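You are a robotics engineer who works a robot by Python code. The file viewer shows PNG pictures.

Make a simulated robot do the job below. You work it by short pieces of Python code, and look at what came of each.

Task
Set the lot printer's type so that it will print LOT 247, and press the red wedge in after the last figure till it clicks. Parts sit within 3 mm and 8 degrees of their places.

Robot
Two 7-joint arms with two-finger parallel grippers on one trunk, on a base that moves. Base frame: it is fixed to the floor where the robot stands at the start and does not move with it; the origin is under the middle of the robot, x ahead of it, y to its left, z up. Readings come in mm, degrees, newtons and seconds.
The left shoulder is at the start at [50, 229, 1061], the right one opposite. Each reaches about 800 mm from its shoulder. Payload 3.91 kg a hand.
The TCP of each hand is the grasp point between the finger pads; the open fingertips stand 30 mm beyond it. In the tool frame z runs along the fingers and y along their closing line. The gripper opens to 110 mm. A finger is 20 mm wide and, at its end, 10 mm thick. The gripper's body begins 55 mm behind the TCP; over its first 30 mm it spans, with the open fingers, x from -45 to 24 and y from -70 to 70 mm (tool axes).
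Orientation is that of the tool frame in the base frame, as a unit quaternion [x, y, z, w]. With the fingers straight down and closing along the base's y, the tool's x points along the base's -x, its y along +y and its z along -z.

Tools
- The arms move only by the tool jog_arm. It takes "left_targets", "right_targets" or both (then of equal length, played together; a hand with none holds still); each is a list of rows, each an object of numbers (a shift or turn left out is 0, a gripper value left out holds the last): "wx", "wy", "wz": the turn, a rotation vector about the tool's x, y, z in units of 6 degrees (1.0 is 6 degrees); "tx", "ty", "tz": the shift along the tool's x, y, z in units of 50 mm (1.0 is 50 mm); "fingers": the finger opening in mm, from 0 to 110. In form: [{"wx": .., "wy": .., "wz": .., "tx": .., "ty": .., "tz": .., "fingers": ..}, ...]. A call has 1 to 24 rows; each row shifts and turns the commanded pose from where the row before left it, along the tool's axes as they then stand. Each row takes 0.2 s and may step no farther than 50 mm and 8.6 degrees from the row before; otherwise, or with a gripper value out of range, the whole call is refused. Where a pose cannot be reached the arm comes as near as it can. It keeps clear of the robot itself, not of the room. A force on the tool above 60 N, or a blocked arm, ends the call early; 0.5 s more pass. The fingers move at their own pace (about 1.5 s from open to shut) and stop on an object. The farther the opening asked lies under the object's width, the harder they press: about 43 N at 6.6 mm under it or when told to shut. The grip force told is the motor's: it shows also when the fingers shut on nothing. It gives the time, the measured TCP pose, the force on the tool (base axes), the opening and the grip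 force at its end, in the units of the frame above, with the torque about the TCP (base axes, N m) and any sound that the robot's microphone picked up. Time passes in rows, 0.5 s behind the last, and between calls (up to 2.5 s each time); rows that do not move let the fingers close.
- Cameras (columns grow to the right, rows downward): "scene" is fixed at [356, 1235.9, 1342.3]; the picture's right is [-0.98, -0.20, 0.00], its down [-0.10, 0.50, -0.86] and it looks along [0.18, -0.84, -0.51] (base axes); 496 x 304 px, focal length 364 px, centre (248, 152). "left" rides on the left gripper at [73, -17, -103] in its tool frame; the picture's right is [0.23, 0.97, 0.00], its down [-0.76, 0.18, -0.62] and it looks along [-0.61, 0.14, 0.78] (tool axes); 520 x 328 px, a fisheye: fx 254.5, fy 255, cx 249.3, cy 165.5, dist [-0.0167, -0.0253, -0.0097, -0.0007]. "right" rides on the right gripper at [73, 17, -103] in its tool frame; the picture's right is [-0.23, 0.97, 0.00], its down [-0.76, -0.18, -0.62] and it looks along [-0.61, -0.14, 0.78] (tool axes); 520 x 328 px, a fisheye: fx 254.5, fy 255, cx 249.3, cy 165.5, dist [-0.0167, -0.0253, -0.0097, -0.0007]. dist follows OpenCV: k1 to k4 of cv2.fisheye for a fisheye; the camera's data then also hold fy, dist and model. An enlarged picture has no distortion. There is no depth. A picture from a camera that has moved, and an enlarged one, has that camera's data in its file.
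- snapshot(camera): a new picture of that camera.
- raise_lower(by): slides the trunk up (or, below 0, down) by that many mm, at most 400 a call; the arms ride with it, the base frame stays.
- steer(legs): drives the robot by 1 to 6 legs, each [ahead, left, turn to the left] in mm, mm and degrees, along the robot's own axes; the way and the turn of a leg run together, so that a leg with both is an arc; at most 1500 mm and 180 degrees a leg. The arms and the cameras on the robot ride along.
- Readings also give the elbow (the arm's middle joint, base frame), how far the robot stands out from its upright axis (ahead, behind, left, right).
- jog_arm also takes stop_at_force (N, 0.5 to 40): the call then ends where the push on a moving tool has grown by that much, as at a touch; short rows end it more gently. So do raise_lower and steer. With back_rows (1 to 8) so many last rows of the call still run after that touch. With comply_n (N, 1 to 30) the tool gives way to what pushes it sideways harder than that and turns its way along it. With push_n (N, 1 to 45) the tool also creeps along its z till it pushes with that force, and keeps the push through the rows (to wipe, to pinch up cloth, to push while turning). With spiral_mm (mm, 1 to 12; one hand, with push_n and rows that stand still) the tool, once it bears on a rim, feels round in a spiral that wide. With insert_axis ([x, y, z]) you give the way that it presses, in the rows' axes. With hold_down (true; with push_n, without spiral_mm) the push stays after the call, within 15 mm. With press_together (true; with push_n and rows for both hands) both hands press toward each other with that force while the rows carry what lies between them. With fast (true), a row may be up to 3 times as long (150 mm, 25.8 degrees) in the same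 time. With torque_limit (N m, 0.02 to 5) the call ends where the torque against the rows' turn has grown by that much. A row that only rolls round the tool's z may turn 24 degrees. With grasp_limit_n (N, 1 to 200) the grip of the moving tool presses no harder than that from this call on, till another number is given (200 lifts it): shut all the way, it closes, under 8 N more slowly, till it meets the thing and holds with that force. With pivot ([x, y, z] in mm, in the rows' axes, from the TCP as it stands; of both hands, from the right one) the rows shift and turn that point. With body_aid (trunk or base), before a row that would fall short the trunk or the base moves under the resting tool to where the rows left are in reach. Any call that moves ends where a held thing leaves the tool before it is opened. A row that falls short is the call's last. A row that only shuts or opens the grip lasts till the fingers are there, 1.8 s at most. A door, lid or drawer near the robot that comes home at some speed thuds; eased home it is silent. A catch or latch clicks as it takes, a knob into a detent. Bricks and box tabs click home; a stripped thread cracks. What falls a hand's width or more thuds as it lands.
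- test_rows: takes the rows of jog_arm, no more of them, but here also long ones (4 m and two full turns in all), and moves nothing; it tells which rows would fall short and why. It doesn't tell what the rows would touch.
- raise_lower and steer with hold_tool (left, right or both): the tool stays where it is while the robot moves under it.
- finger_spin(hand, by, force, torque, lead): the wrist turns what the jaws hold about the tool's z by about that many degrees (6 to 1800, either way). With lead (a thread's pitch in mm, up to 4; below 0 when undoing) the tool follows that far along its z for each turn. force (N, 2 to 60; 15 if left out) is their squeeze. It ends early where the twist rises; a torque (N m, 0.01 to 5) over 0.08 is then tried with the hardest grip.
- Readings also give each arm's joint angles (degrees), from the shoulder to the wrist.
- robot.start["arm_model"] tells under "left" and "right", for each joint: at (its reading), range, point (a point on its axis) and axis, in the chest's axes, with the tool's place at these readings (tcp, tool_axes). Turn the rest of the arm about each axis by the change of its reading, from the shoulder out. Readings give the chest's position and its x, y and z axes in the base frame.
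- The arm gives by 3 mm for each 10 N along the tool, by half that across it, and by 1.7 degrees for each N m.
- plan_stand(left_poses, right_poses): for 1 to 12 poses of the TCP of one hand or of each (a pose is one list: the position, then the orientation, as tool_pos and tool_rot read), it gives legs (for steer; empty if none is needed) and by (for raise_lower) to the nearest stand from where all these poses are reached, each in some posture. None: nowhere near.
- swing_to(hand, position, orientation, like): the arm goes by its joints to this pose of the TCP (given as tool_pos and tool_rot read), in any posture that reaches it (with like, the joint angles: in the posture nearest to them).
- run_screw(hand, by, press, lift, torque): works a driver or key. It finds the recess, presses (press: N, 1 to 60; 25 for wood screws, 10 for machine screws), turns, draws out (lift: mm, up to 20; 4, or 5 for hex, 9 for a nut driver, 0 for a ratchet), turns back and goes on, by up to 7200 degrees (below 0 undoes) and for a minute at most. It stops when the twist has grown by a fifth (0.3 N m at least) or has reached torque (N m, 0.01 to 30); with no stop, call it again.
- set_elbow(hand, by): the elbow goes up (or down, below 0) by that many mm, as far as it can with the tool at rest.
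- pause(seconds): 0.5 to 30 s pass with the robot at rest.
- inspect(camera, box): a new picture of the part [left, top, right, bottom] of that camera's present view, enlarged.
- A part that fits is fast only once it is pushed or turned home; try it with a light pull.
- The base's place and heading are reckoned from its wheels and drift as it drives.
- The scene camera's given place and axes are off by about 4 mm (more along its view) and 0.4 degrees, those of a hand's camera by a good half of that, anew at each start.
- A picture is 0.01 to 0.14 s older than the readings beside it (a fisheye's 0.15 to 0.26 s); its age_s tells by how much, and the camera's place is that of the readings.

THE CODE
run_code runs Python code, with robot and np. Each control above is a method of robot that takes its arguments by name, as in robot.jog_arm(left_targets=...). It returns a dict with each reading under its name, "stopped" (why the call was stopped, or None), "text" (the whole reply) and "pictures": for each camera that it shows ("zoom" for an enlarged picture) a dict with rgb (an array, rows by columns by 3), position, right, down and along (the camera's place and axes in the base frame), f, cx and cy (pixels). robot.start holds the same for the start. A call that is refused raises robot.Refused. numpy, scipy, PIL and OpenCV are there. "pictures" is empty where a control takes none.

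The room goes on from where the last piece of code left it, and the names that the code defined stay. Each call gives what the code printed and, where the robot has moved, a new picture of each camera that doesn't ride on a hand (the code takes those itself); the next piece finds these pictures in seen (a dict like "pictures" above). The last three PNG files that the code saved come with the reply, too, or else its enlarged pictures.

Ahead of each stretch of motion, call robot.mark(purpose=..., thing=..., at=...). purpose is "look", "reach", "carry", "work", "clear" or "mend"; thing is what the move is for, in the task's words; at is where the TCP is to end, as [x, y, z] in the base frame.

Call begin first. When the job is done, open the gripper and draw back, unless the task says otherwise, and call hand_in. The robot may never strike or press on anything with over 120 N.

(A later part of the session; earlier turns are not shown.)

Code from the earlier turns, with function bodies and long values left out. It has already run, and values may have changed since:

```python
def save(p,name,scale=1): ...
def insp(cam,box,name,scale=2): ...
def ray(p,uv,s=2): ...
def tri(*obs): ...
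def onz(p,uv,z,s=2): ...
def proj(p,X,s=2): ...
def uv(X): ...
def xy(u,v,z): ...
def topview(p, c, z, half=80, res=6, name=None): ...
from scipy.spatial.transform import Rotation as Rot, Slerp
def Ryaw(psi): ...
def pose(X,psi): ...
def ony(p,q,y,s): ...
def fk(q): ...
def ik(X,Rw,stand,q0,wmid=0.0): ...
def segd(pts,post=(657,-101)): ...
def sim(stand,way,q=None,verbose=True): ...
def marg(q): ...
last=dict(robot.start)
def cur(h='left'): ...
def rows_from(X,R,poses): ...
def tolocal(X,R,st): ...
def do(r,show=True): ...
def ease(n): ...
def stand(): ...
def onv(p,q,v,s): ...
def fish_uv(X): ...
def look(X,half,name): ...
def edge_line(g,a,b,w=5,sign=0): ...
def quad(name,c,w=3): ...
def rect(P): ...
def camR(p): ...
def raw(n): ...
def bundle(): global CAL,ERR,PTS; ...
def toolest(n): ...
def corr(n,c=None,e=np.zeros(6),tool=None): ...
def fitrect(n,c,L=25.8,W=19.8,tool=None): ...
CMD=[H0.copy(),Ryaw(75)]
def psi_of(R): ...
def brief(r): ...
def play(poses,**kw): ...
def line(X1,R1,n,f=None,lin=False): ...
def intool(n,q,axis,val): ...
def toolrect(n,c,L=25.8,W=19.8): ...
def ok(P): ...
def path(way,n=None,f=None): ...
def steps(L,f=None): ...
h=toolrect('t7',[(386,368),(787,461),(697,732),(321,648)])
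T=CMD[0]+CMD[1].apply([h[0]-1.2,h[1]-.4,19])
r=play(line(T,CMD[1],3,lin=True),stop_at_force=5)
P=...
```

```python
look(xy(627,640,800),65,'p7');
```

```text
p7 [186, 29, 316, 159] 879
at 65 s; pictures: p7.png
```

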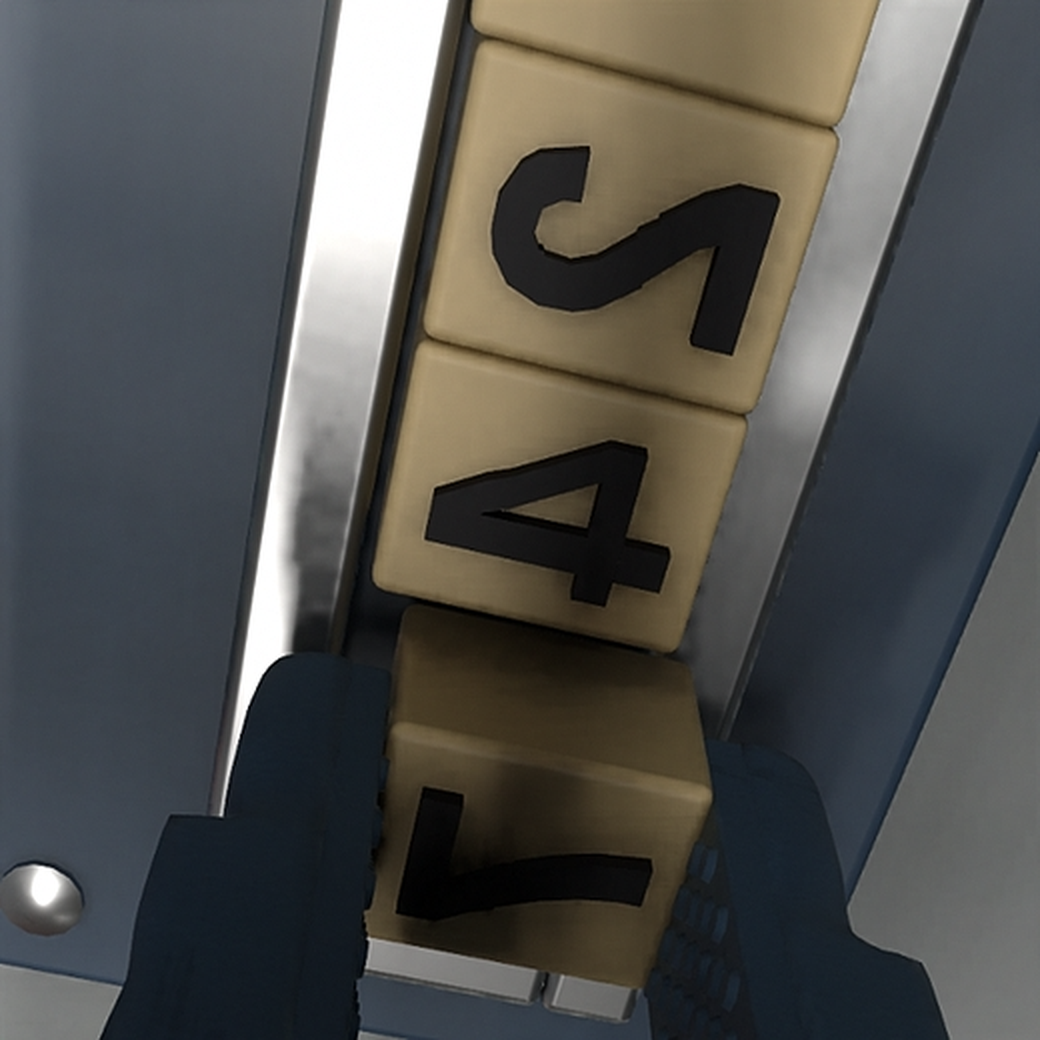

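```python
e=np.array([intool('p7',q,2,33.5) for q in [(371,587),(679,656),(469,33),(840,128)]]);print(e)
r=play(steps([(1,-.7,1),(.8,-.6,1)]))
look(xy(627,640,800),65,'p8');
```

```text
[[ 14.8 -16.   33.5]
 [ 14.6   9.9  33.5]
 [ 54.4 -16.4  33.5]
 [ 54.6   9.7  33.5]]
t 65.4 pos [626.2 656.6 832.4] psi 90.1 tilt [-0.1  0.1] cmd [628.  655.9 832. ] F [-0.1 -0.3 -0.2] w 25.0 22.9 q [90.0, 125.0, -108.9, 56.7, 100.5, -74.3, 48.2] chest 1106.7 ["left joints allow a turn about the tool's z of: [220.0, -120.0]"]
p8 [189, 33, 319, 163] 888
at 65 s; pictures: scene, p8.png
```

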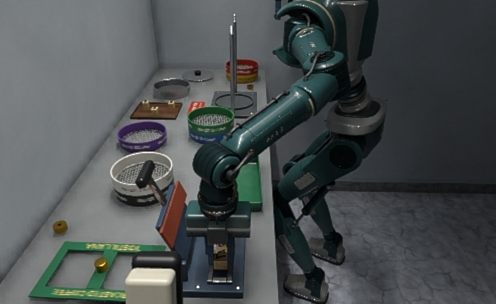

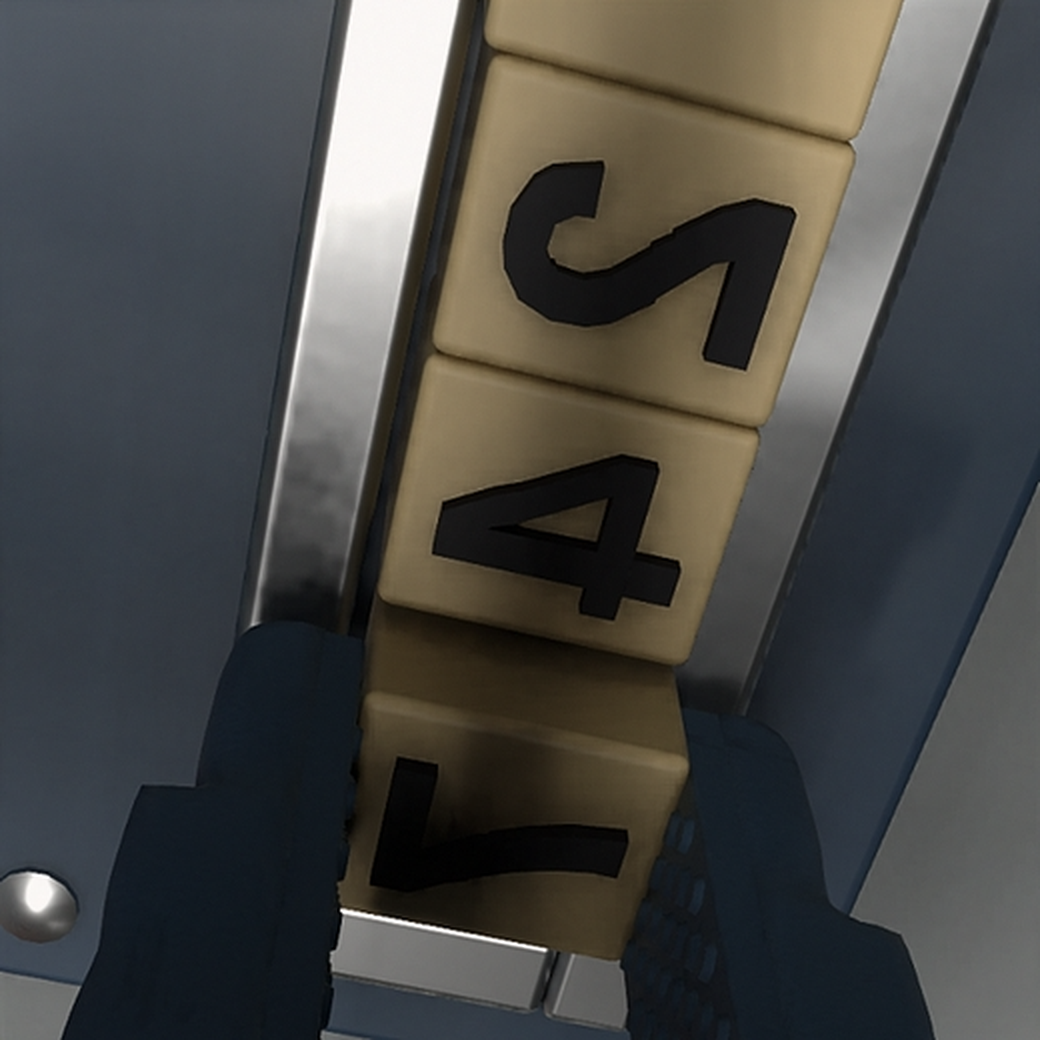

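```python
e=np.array([intool('p8',q,2,31.2) for q in [(376,601),(687,668),(482,50),(856,142)]]);print(e)
dx=e[:2,0].mean()-10.1;print(dx)
r=play(steps([(dx*.3,0,3),(dx*.4,0,4.5),(dx*.3,0,3),(.3,0,1.2),(.2,0,.8),(0,0,0),(0,0,0)]),stop_at_force=6)
look(xy(627,650,800),50,'p9');
```

```text
[[ 12.6 -12.9  31.2]
 [ 12.6  13.   31.2]
 [ 52.3 -13.3  31.2]
 [ 52.6  12.7  31.2]]
2.4963067000104875
t 67.0 pos [627.3 652.8 822.1] psi 90.2 tilt [0.  0.3] cmd [628.  652.9 819.5] F [-0.2  3.4  2.5] w 25.0 22.5 q [91.4, 124.9, -111.1, 57.0, 100.3, -72.7, 48.6] chest 1106.7 ["left joints allow a turn about the tool's z of: [220.0, -120.0]"]
p9 [200, 77, 300, 177] 1248
at 67 s; pictures: scene, p9.png
```

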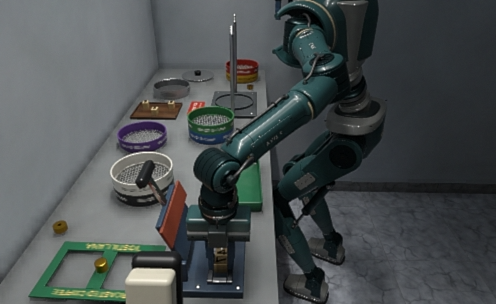

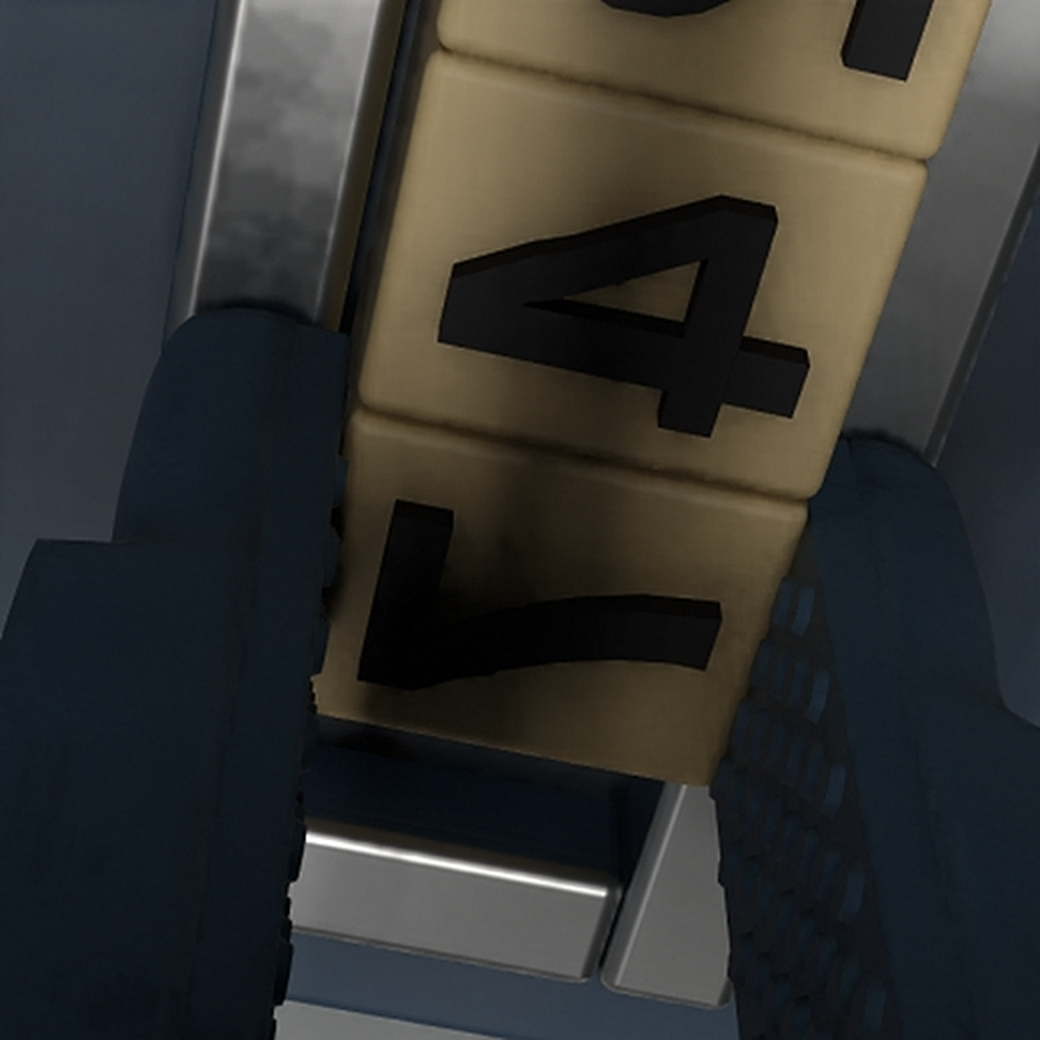

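```python
robot.mark(purpose='clear',thing='figure 7',at=list(map(float,CMD[0]+[0,0,60])))
play([(CMD[0],CMD[1],38)]+steps([(-.3,0,-10),(0,0,-25),(0,0,-25)]))
look(xy(627,655,800),65,'p10')
Wc=[uv(onz('l_legs',q,780)) for q in [(408,77),(433,95),(417,154),(392,138)]];print(rect(Wc))
W0=rect([uv(onz('l_wedge',q,780)) for q in [(478,512),(585,590),(478,724),(367,651)]]);print(W0)
W=rect(Wc)
for (u,v,h) in [(293,-39,-28),(150,0,-28),(150,60,-15),(170,100,-5),(130,20,-20)]:
    st=(xy(u,v,1107),h+11);print(u,v,h);q=np.array(last['left_joint angles'])
    for X,p in [(xy(628,653,880),90),(xy(590,350,880),70),(xy(W[0],W[1],800),W[5]-90),(xy(590,350,880),70),(xy(627,674,820),90)]:
        q,e,pts=ik(X,Ryaw(p),st,q,1);print('  ',uv(X),p,q,round(e,1),uv(pts[3]),round(segd(pts)))
```

```text
t 68.9 pos [627.1 653.5 880.7] psi 90.2 tilt [0.1 0.2] cmd [628.  653.2 879.5] F [ 1.  -0.2 -0.3] w 37.9 0.1 q [83.7, 127.2, -99.5, 60.2, 100.5, -79.3, 49.7] chest 1106.7 ["left joints allow a turn about the tool's z of: [220.0, -120.0]"]
p10 [184, 29, 314, 159] 880
[562.8  51.8 780.   26.1  15.5 -41.9 -39.5]
[568.1  49.8 780.   25.6  15.2 -40.6 -40.7]
293 -39 -28
   [628. 653. 880.] 90 [ 83.  127.3 -99.8  60.8 101.4 -78.7  50. ] 0.0 [ 414.7  448.4 1124.8] 321
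   [590. 350. 880.] 70 [ 63.3 147.  -94.8 137.5  91.3 -60.5  87.2] 0.1 [ 334.6  408.4 1217.5] 321
   [562.8  51.8 800. ] -131.86010496064827 [-24.9 -23.   -1.3 144.  154.3 115.   55.7] 42.2 [297.6  80.3 839.9] 158
   [590. 350. 880.] 70 [  10.1  -13.1   82.6  142.7  164.   115.  -172. ] 115.0 [470.4  68.2 805.8] 252
   [627. 674. 820.] 90 [   1.8   58.5  113.7   48.4  157.6  103.1 -170.4] 0.0 [570.1 383.  960.2] 321
150 0 -28
   [628. 653. 880.] 90 [ 82.4 105.6 -97.3  46.1 101.7 -81.   57.5] 0.0 [ 388.   477.1 1113. ] 453
   [590. 350. 880.] 70 [ 78.5 116.9 -90.3 120.5  89.1 -78.2 101.7] 0.0 [ 329.5  487.1 1131.5] 453
   [562.8  51.8 800. ] -131.86010496064827 [  30.2   80.1 -101.1  144.   164.    60.9  172. ] 218.1 [ 472.8  429.8 1042.5] 390
   [590. 350. 880.] 70 [ 11.6 129.7 -55.6 120.5 115.4 -40.9  92.4] 0.0 [ 395.4  410.8 1291. ] 453
   [627. 674. 820.] 90 [ 14.4  93.7 -78.8  29.1 152.1 -67.5  40.2] 0.1 [ 450.7  451.3 1108.6] 453
150 60 -15
   [628. 653. 880.] 90 [ 84.4  92.9 -92.3  65.2  93.6 -82.9  77.1] 0.0 [ 342.1  567.2 1105.8] 544
   [590. 350. 880.] 70 [ 83.   86.7 -90.1 119.   86.2 -84.  117.5] 0.0 [ 373.7  556.4 1102.4] 456
   [562.8  51.8 800. ] -131.86010496064827 [ 10.7 -23.   -7.5 107.4 155.7 115.   62.9] 35.9 [295.4 130.2 831.3] 185
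   [590. 350. 880.] 70 [  52.7  -23.    58.9  117.4  116.   115.  -172. ] 16.8 [460.8 104.7 938.4] 284
   [627. 674. 820.] 90 [  60.8   34.    81.5   56.1  124.2   96.1 -161.3] 0.0 [515.4 395.6 989.5] 508
170 100 -5
   [628. 653. 880.] 90 [ 87.4  81.6 -93.9  74.3  91.4 -83.6  87.6] 0.0 [ 330.8  620.7 1102.7] 596
   [590. 350. 880.] 70 [ 86.9  66.3 -93.6 117.   86.  -84.9 125.9] 0.0 [ 405.9  586.1 1098.2] 456
   [562.8  51.8 800. ] -131.86010496064827 [ 15.1 -23.  -24.8  95.8 164.  115.   76.1] 30.8 [319.4 187.5 839.4] 185
   [590. 350. 880.] 70 [  34.6  -23.    34.2  110.1  135.8  115.  -152.3] 74.7 [407.7 197.9 878. ] 389
   [627. 674. 820.] 90 [  54.1   18.    63.3   66.9  138.3  105.4 -154.4] 0.0 [488.3 415.4 944.7] 543
130 20 -20
   [628. 653. 880.] 90 [ 83.5  92.6 -93.5  47.8  97.  -82.8  64.7] 0.0 [ 367.   508.  1105.2] 513
   [590. 350. 880.] 70 [ 81.4  97.4 -89.3 115.   87.7 -82.4 107.7] 0.0 [ 342.6  516.2 1110.3] 456
   [562.8  51.8 800. ] -131.86010496064827 [  48.8   69.1 -115.2  139.7  164.    62.2  172. ] 250.2 [ 437.2  453.2 1016.6] 418
   [590. 350. 880.] 70 [ 59.8  98.  -69.9 115.   89.5 -79.4 107.8] 0.0 [ 344.7  515.  1125.2] 456
   [627. 674. 820.] 90 [ 48.5  84.8 -70.7  33.1 106.9 -75.2  55.5] 0.0 [ 397.6  493.  1080.9] 513
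at 69 s; pictures: scene, p10.png
```

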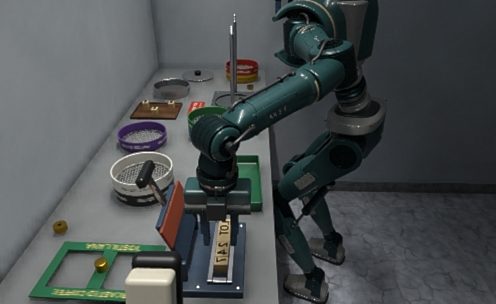

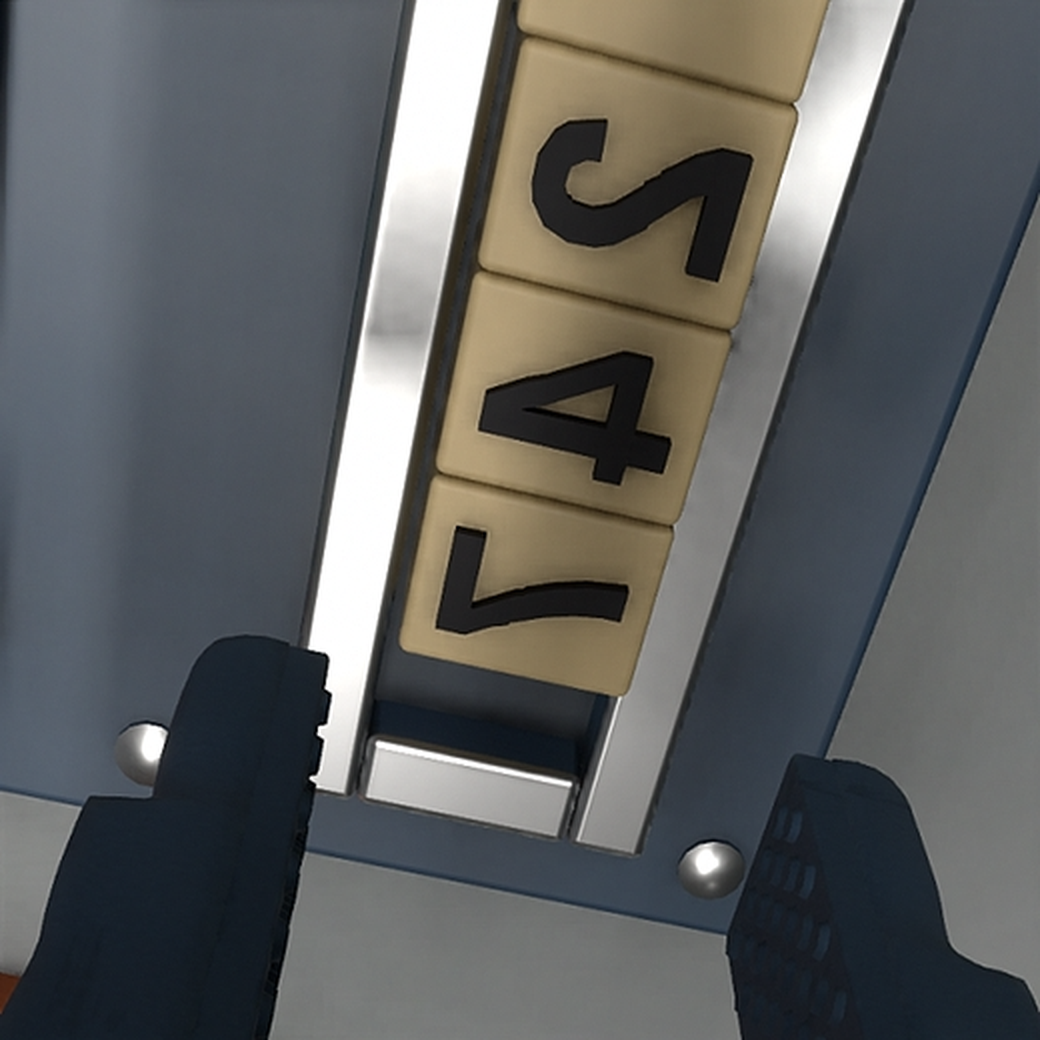

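```python
p=corr('p10')
print('7 end',[uv(onz(p,q,802)) for q in [(398,649),(625,698)]],'stop',[uv(onz(p,q,788.5)) for q in [(368,734),(579,776)]],[uv(onz(p,q,778)) for q in [(380,700),(578,741)]],'rails',[uv(onz(p,q,788.5)) for q in [(355,795),(572,842)]])
st=(xy(160,70,1107),-1);q=np.array(last['left_joint angles'])
for X,ps in [(xy(628,653,880),90),(xy(590,350,880),70),(xy(W[0],W[1],800),49),(xy(590,350,880),70),(xy(627,674,820),90)]:
    q,e,pts=ik(X,Ryaw(ps),st,q,1);print('  ',uv(X),ps,q,round(e,1),uv(pts[3]),round(segd(pts)))
robot.mark(purpose='reach',thing='red wedge',at=list(map(float,xy(W[0],W[1],802))))
r=do(robot.steer(legs=[[-163,57,16]],hold_tool='left'));CMD[:]=cur();brief(r)
look(xy(627,655,800),65,'p11');
```

```text
7 end [array([638.6, 664.8, 802. ]), array([612.8, 664.8, 802. ])] stop [array([639.8, 682.9, 788.5]), array([613.2, 682.7, 788.5])] [array([638.9, 683.5, 778. ]), array([612.9, 683.3, 778. ])] rails [array([639.9, 691.7, 788.5]), array([611.8, 692.1, 788.5])]
   [628. 653. 880.] 90 [ 85.2  90.6 -92.6  69.1  92.7 -83.2  80.4] 0.0 [ 337.5  583.5 1104.8] 556
   [590. 350. 880.] 70 [ 84.1  81.4 -90.9 119.5  85.9 -84.5 120.3] 0.0 [ 383.8  566.9 1100. ] 456
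   [562.8  51.8 800. ] 49 [ 75.6  27.5 -94.9 105.4  74.5 -82.5 140.5] 0.0 [ 551.4  349.  1034.6] 180
   [590. 350. 880.] 70 [ 80.8  81.4 -87.4 119.5  85.6 -85.  120.2] 0.0 [ 383.5  566.9 1097.4] 456
   [627. 674. 820.] 90 [ 70.9  86.8 -89.9  60.6  98.7 -73.   74.5] 0.0 [ 355.   578.  1094.9] 556
time_s: 73.2
left_tool_pos: [493.4, 758.4, 880.6]
left_tool_rot: [0.773, -0.634, -0.002, 0.001]
left_contact_force: [0.9, 0.1, 0.6]
left_torque: [0.02, -0.03, 0.01]
left_gripper_width: 37.9
left_grip_force: 0.2
left_joint angles: [77.2, 90.3, -84.5, 68.5, 92.6, -83.3, 80.3]
left_elbow: [223.4, 631.9, 1106.2]
right_tool_pos: [481.3, -231.4, 1072.4]
right_tool_rot: [0.009, 1.0, 0.0, 0.0]
right_contact_force: [0.1, -0.4, -0.5]
right_torque: [0.0, -0.03, 0.01]
right_gripper_width: 110.1
right_grip_force: 0.1
right_joint angles: [-9.0, 120.2, 25.6, 119.6, 123.0, -87.2, 38.2]
right_elbow: [233.7, -401.7, 1264.9]
trunk travel left (down, up): [-327.0, 176.0]
robot x, y, heading: [147.2, 94.2, -1.0]
stands out: [396.0, 295.0, 717.0, 567.0]
chest position: [146.7, 94.6, 1106.9]
chest axes: [[0.9999, -0.0169, 0.0], [0.0169, 0.9999, -0.0001], [0.0, 0.0001, 1.0]]
stops so far: 2
t 73.2 pos [629.  650.3 880.6] psi 90.3 tilt [-0.2  0.1] cmd [629.  650.3 880.6] F [ 0.9 -0.1  0.6] w 37.9 0.2 q [77.2, 90.3, -84.5, 68.5, 92.6, -83.3, 80.3] chest 1106.9 []
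p11 [184, 33, 314, 163] 891
at 73 s; pictures: scene, p11.png
```

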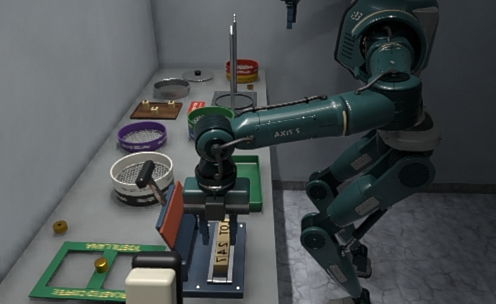

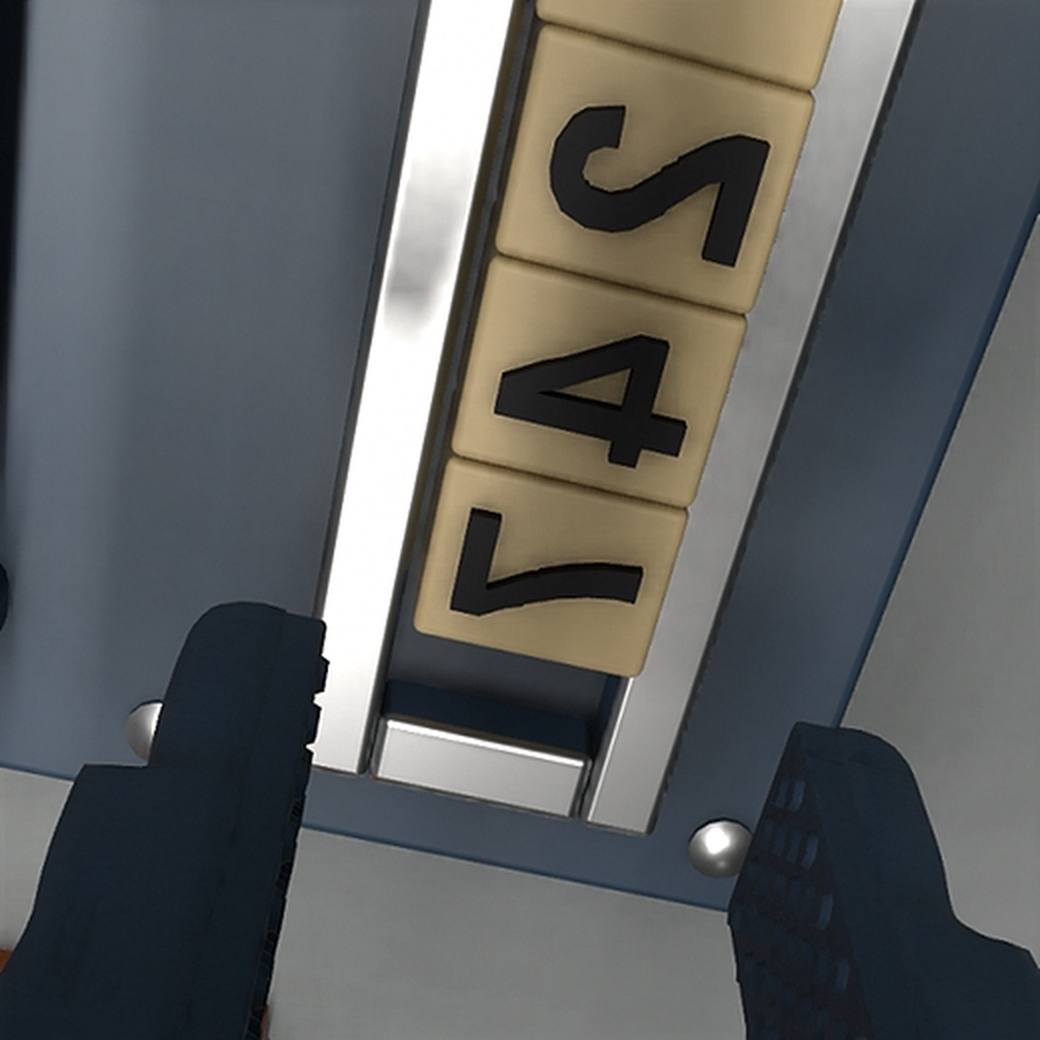

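```python
p=corr('p11')
S7=np.mean([uv(onz(p,q,802)) for q in [(412,629),(639,679)]],0);SS=np.mean([uv(onz(p,q,788.5)) for q in [(380,713),(591,755)]],0);print(S7,SS)
sh=S7-[625.7,664.8,802]
GW=W[:2]+sh[:2]
P=path([(612,500,885,80),(590,300,882,66),(GW[0]+3,GW[1]+40,865,51),(GW[0],GW[1],830,49.3)],f=40)
if ok(P):
    robot.mark(purpose='reach',thing='red wedge',at=list(map(float,xy(GW[0],GW[1],802))))
    play(P)
```

```text
[626.6 662.9 802. ] [627.4 680.7 788.5]
17 rows, max step 42.398113428690216 3.2403661119587275
every row is in reach
t 77.0 pos [565.8  48.5 829.7] psi 49.2 tilt [0.1 0. ] cmd [563.7  49.9 830. ] F [-0.3  0.3  0.6] w 41.1 0.1 q [74.7, 28.5, -88.7, 107.7, 75.3, -88.4, 140.3] chest 1107.8 ["left joints allow a turn about the tool's z of: [310.0, -30.0]"]
at 77 s; pictures: scene
```

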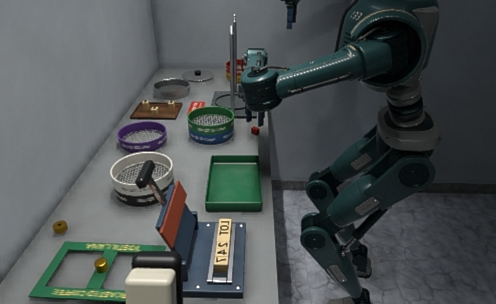

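```python
look(xy(GW[0],GW[1],778),50,'w0');
```

```text
w0 [202, 59, 302, 159] 1216
at 77 s; pictures: w0.png
```

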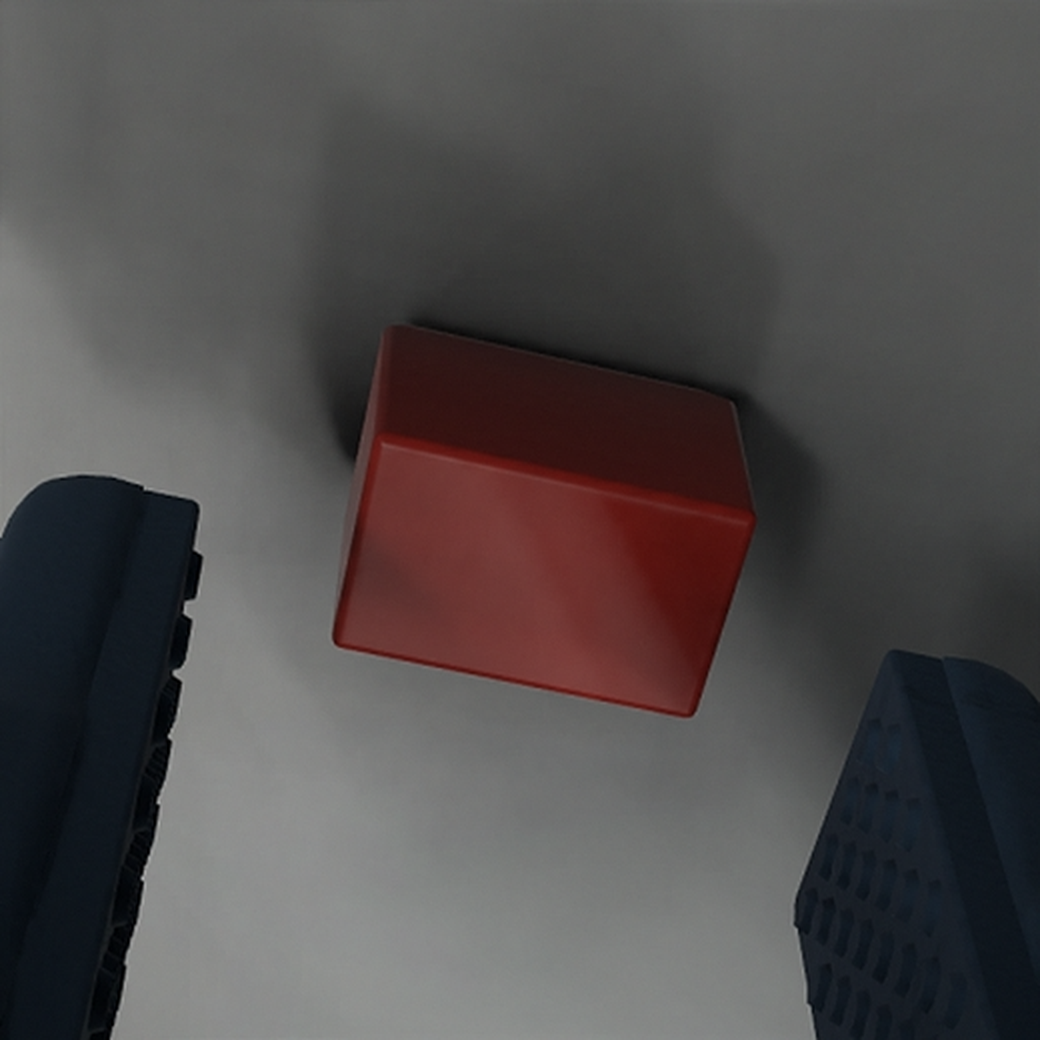

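```python
c=[(378,433),(757,514),(695,718),(331,645)]
for z in (48,50,52): print(rect([intool('w0',q,2,z) for q in c]))
h=rect([intool('w0',q,2,49.5) for q in c])
T=CMD[0]+CMD[1].apply([h[0]-3.2,h[1]-.4,28.5]);R1=CMD[1]*Rot.from_euler('z',(h[5]-90),degrees=True)
T0=CMD[0]+CMD[1].apply([h[0]-3.2,h[1]-.4,14])
r=play([(T0,R1,None),((T0+T)/2,R1,None),(T,R1,None)],stop_at_force=5)
look(CMD[0]+CMD[1].apply([0,0,28]),50,'w1');
```

```text
[ 0.6  1.9 48.  25.8 15.7 89.8 89.9]
[-0.4  2.2 50.  26.1 16.  89.8 89.9]
[-1.4  2.4 52.  26.5 16.2 89.8 89.9]
t 78.6 pos [566.8  54.  800. ] psi 49.2 tilt [0.1 0. ] cmd [564.7  53.5 801.5] F [0.1 0.4 0. ] w 41.1 0.0 q [72.9, 28.9, -91.7, 106.4, 72.7, -84.9, 139.7] chest 1106.4 ["left joints allow a turn about the tool's z of: [310.0, -30.0]"]
w1 [202, 75, 302, 175] 1244
at 79 s; pictures: scene, w1.png
```

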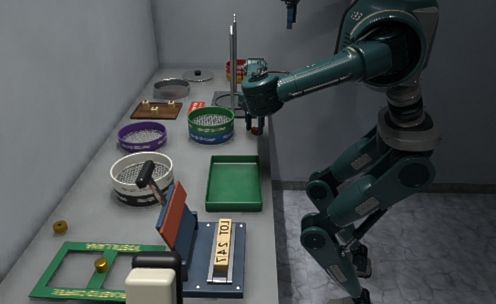

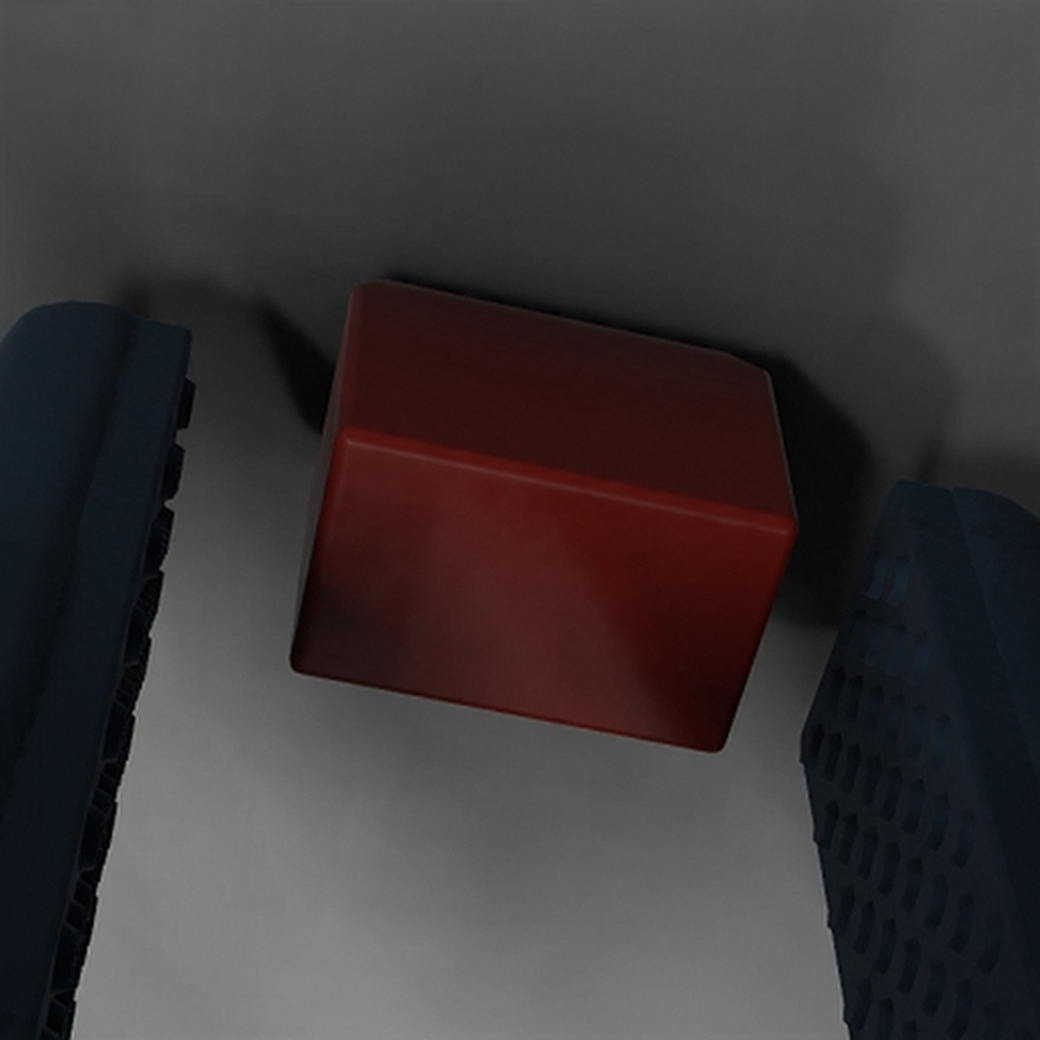

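```python
h=toolrect('w1',[(343,425),(800,520),(722,754),(288,669)],25.9,15.9);print(h)
play([(CMD[0]+CMD[1].apply([-1,0,-1]),CMD[1],32),(CMD[0]+CMD[1].apply([-1,0,-1]),CMD[1],0)],grasp_limit_n=200)
look(CMD[0]+CMD[1].apply([0,0,28]),50,'w2')
if 22<last['left_gripper_width']<27:
    vg=(S7[1]+SS[1])/2+2.7
    X=uv(CMD[0])
    P=path([(X[0]+1,X[1]+8,845,50),(585,250,880,64),(615,500,885,82),(627,650,874,89.7),(627,vg+.5,858,90.3),(627,vg+.5,848,90.3)])
    print(np.array([np.r_[uv(p[0]),psi_of(p[1])] for p in P[-6:]]))
    if ok(P):
        robot.mark(purpose='carry',thing='red wedge',at=list(map(float,xy(627,vg,833))))
        play(P)
```

```text
[ 3.   0.7 19.7 25.9 15.9 90.1 90.1]
t 79.2 pos [566.   53.9 802.1] psi 49.7 tilt [0.2 0.1] cmd [565.3  54.3 802.5] F [ 0.6 -0.3 -0.4] w 24.7 42.8 q [72.9, 29.1, -91.5, 106.4, 72.8, -85.0, 140.0] chest 1106.4 ["left joints allow a turn about the tool's z of: [310.0, -30.0]"]
w2 [200, 76, 300, 176] 1246
19 rows, max step 41.090767052321844 3.1054262048562684
[[618.6 536.  884.4  84.1]
 [622.8 576.8 882.4  86.5]
 [626.  617.6 878.7  88.5]
 [627.  658.  871.8  89.9]
 [627.  675.  856.2  90.3]
 [627.  675.  848.   90.3]]
every row is in reach
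t 83.4 pos [628.3 675.2 848.1] psi 90.4 tilt [ 0.1 -0.2] cmd [627. 675. 848.] F [ 0.1 -0.   0. ] w 24.7 43.2 q [66.8, 88.0, -79.9, 60.6, 95.9, -78.2, 74.3] chest 1106.2 ["left joints allow a turn about the tool's z of: [240.0, -90.0]"]
at 83 s; pictures: scene, w2.png
```

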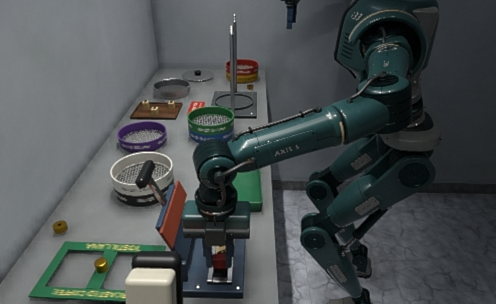

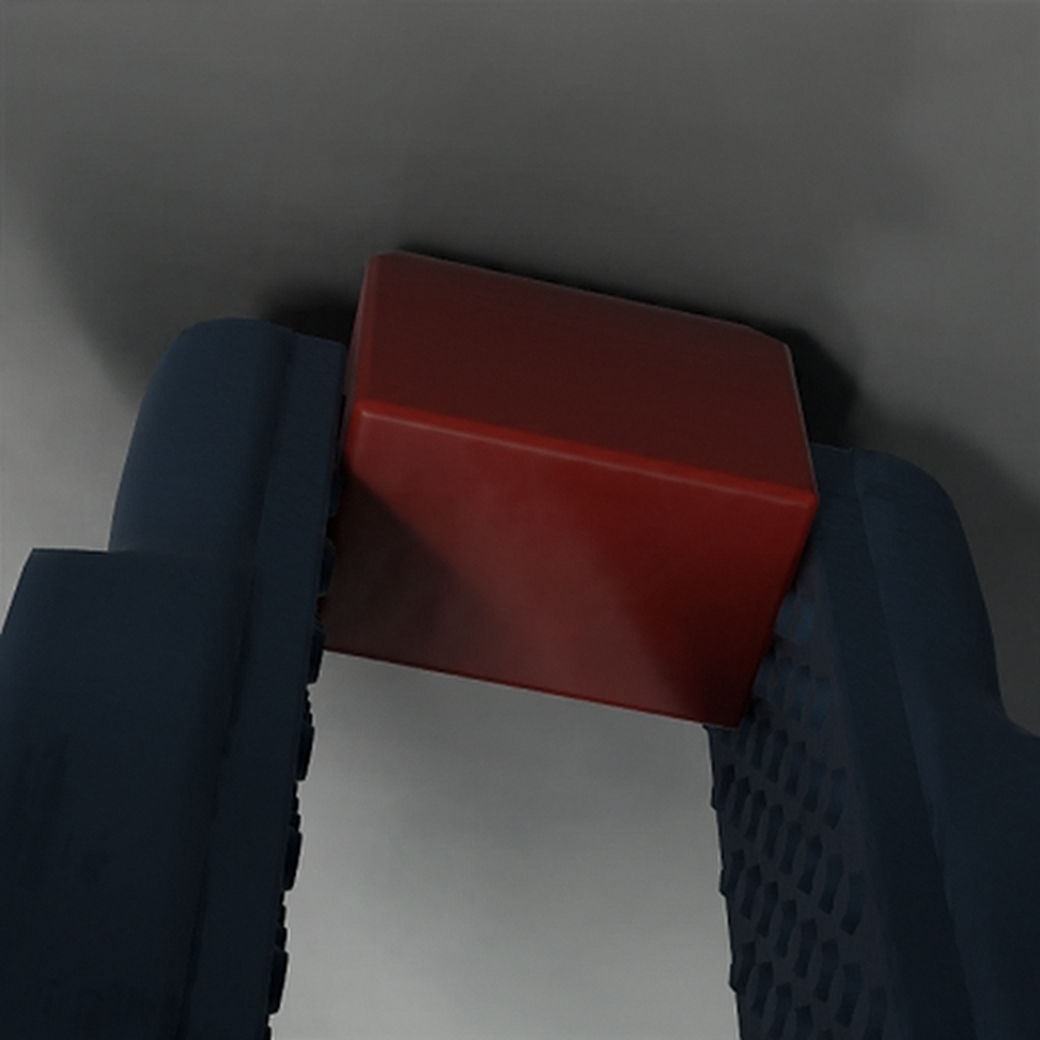

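```python
look(xy(627,665,800),60,'w3');insp('scene',[195,235,255,295],'s_w',2);
```

```text
w3 [194, 38, 314, 158] 969
s_w (304, 496, 3) {'position': array([ 356. , 1236. , 1342.3]), 'right': array([-1. , -0.2,  0. ]), 'down': array([-0.1,  0.5, -0.9]), 'along': array([ 0.2, -0.8, -0.5]), 'f': 1841.8, 'cx': 364.5, 'cy': -420.5, 'age_s': 0.084}
at 83 s; pictures: w3.png, s_w.png
```

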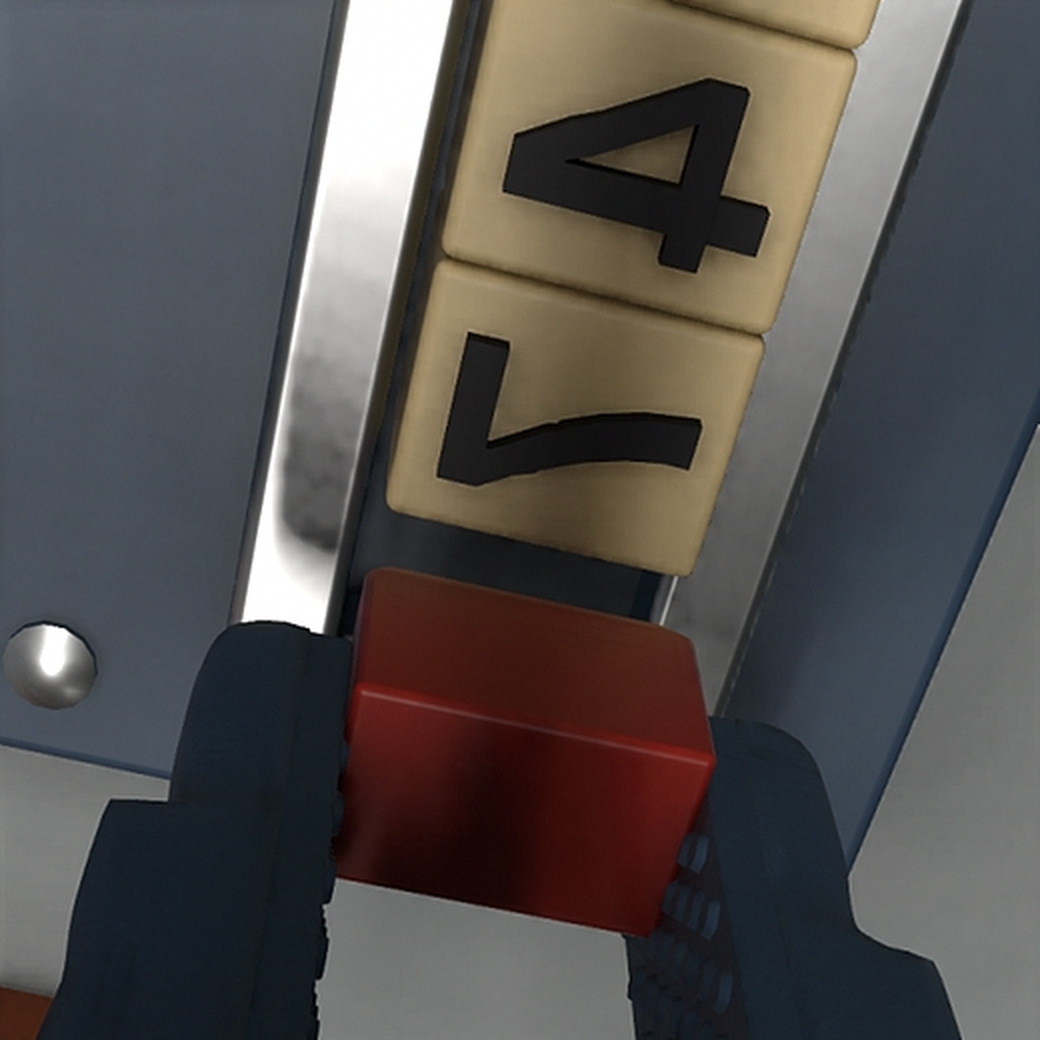

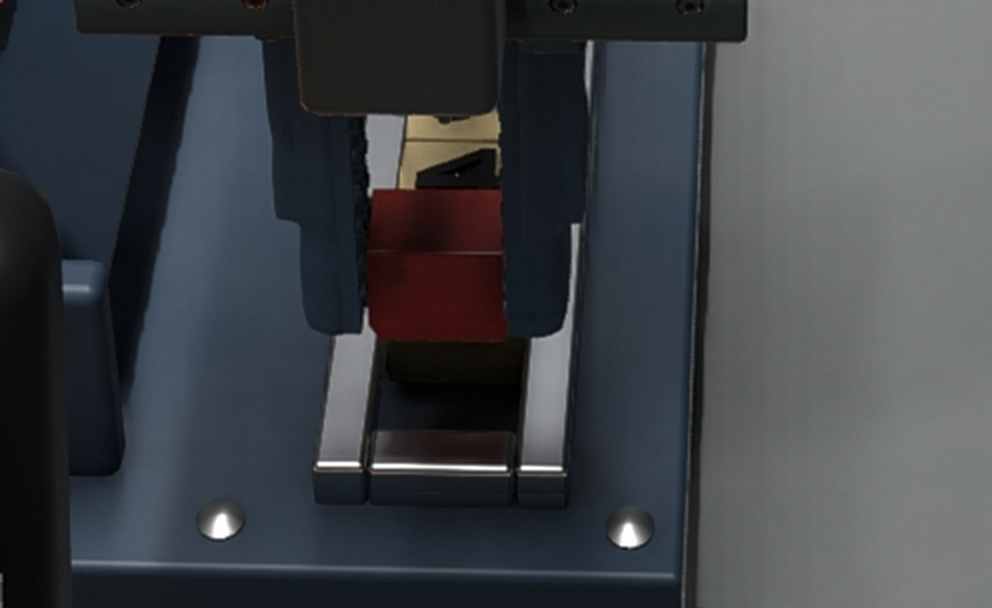

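```python
hw=toolrect('w3',[(357,681),(718,755),(651,938),(322,874)],25.9,15.9);print(hw)
e=np.array([intool('w3',q,2,46.5) for q in [(384,509),(690,579),(440,256),(768,333)]]);print(e)
dx=e[:2,0].mean()-(hw[0]+8)-1.1;dy=e[:2,1].mean()+.2-hw[1];print(dx,dy)
r=play(steps([(dx,dy,2),(0,0,6),(0,0,5)]),stop_at_force=4)
look(xy(627,665,800),55,'w4');
```

```text
[ 3.4  0.4 20.5 25.7 16.1 89.9 89.9]
[[ 13.4 -12.1  46.5]
 [ 13.2  13.1  46.5]
 [ 33.  -11.9  46.5]
 [ 33.1  13.2  46.5]]
0.8300651572608913 0.25883279612044174
t 84.5 pos [626.5 675.4 834.5] psi 90.4 tilt [0. 0.] cmd [626.7 674.2 835. ] F [-0.2  2.4  0. ] w 24.7 42.9 q [65.2, 87.8, -80.8, 60.7, 96.9, -75.9, 74.4] chest 1106.2 ["left joints allow a turn about the tool's z of: [240.0, -90.0]"]
w4 [197, 51, 307, 161] 1090
at 84 s; pictures: scene, w4.png
```

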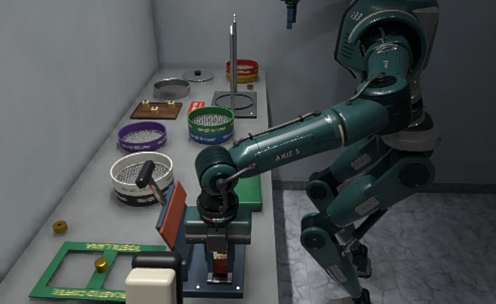

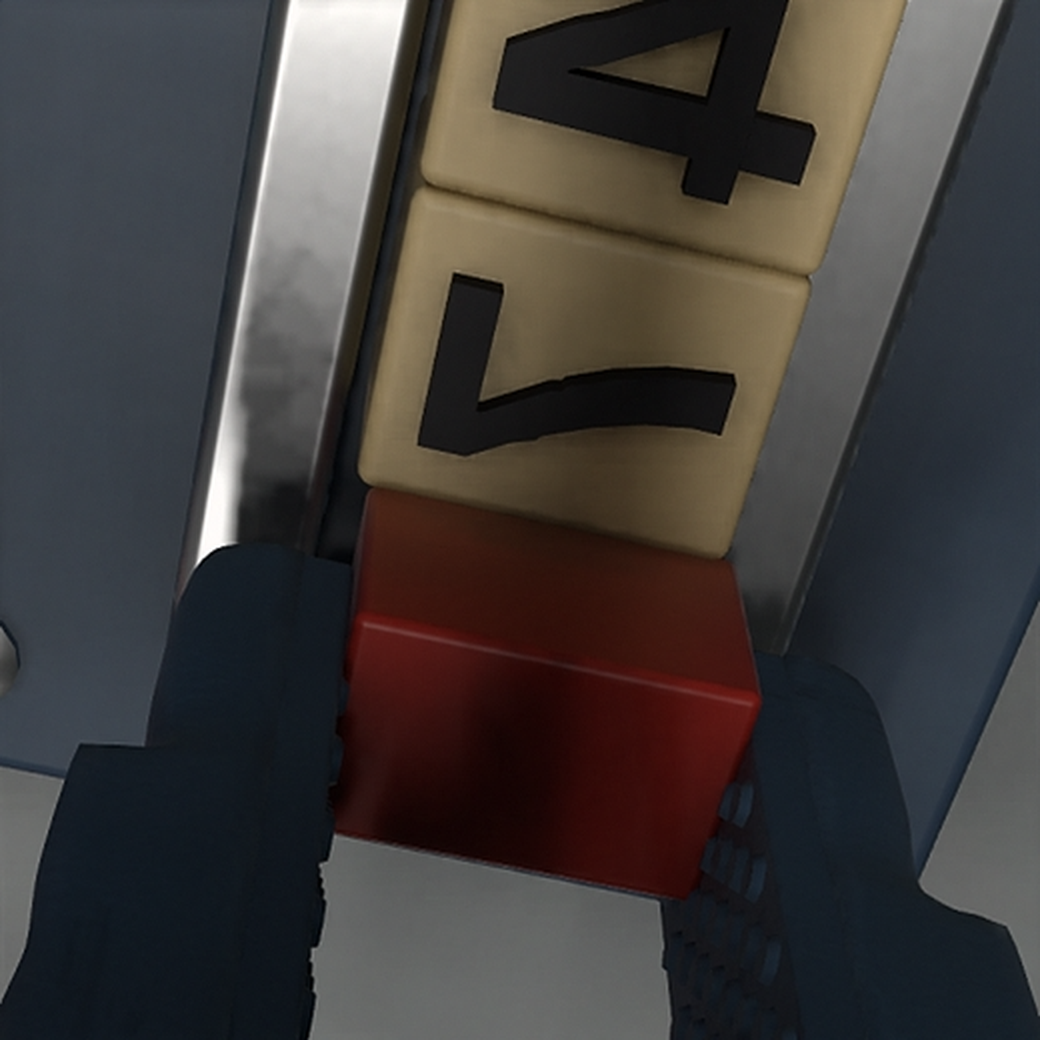

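```python
e=np.array([intool('w4',q,2,33.3) for q in [(356,483),(728,561)]]);print(e,toolrect('w4',[(360,612),(765,695),(688,900),(320,830)],25.9,15.9))
robot.mark(purpose='work',thing='red wedge',at=list(map(float,xy(627,674.8,821))))
r=play(steps([(-.7,-.5,2),(0,0,3),(0,0,3),(0,0,2),(0,0,1.5),(0,0,1.5),(0,0,1),(0,0,1),(0,0,1)]),stop_at_force=8)
print(r['text'])
look(xy(627,665,800),55,'w5');insp('scene',[195,235,255,295],'s_w',2);
```

```text
[[ 13.9 -13.9  33.3]
 [ 14.1  11.4  33.3]] [ 3.2  0.6 20.8 25.7 16.1 89.8 90.1]
t 87.0 pos [629.  674.9 820.4] psi 90.5 tilt [0.1 0.4] cmd [629.  674.9 820.4] F [3.8 4.5 0.5] w 24.7 43.2 q [63.6, 86.6, -81.5, 59.1, 97.8, -73.8, 73.7] chest 1106.2 ["left joints allow a turn about the tool's z of: [240.0, -90.0]", 'heard: snap', "stopped in row 9 (left hand): the force on the tool changed by as much as was asked; the commanded pose now lies on the row's line, as far along as the tool got"]
time_s: 87.0
left_tool_pos: [488.7, 782.5, 820.4]
left_tool_rot: [0.775, -0.633, -0.002, -0.003]
left_contact_force: [2.9, 5.1, 0.5]
left_torque: [0.03, 0.1, 0.01]
left_gripper_width: 24.7
left_grip_force: 43.2
left_joint angles: [63.6, 86.6, -81.5, 59.1, 97.8, -73.8, 73.7]
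left_elbow: [242.2, 630.7, 1090.8]
right_tool_pos: [481.5, -231.2, 1072.4]
right_tool_rot: [0.009, 1.0, 0.0, 0.0]
right_contact_force: [0.2, 0.5, -0.4]
right_torque: [0.02, 0.02, 0.02]
right_gripper_width: 110.1
right_grip_force: 0.0
right_joint angles: [-9.0, 120.2, 25.6, 119.6, 123.1, -87.3, 38.1]
right_elbow: [233.2, -399.5, 1264.6]
left joints allow a turn about the tool's z of: [240.0, -90.0]
trunk travel left (down, up): [-326.0, 177.0]
robot x, y, heading: [147.2, 94.2, -1.0]
stands out: [389.0, 295.0, 742.0, 566.0]
chest position: [147.4, 95.8, 1106.2]
chest axes: [[0.9999, -0.0169, -0.0003], [0.0169, 0.9999, -0.0004], [0.0003, 0.0004, 1.0]]
heard: snap
stops so far: 2
stopped in row 9 (left hand): the force on the tool changed by as much as was asked; the commanded pose now lies on the row's line, as far along as the tool got
w5 [202, 63, 312, 173] 1111
s_w (304, 496, 3) {'position': array([ 356. , 1236. , 1342.3]), 'right': array([-1. , -0.2,  0. ]), 'down': array([-0.1,  0.5, -0.9]), 'along': array([ 0.2, -0.8, -0.5]), 'f': 1841.8, 'cx': 364.5, 'cy': -420.5, 'age_s': 0.062}
at 87 s; pictures: scene, w5.png, s_w.png
```

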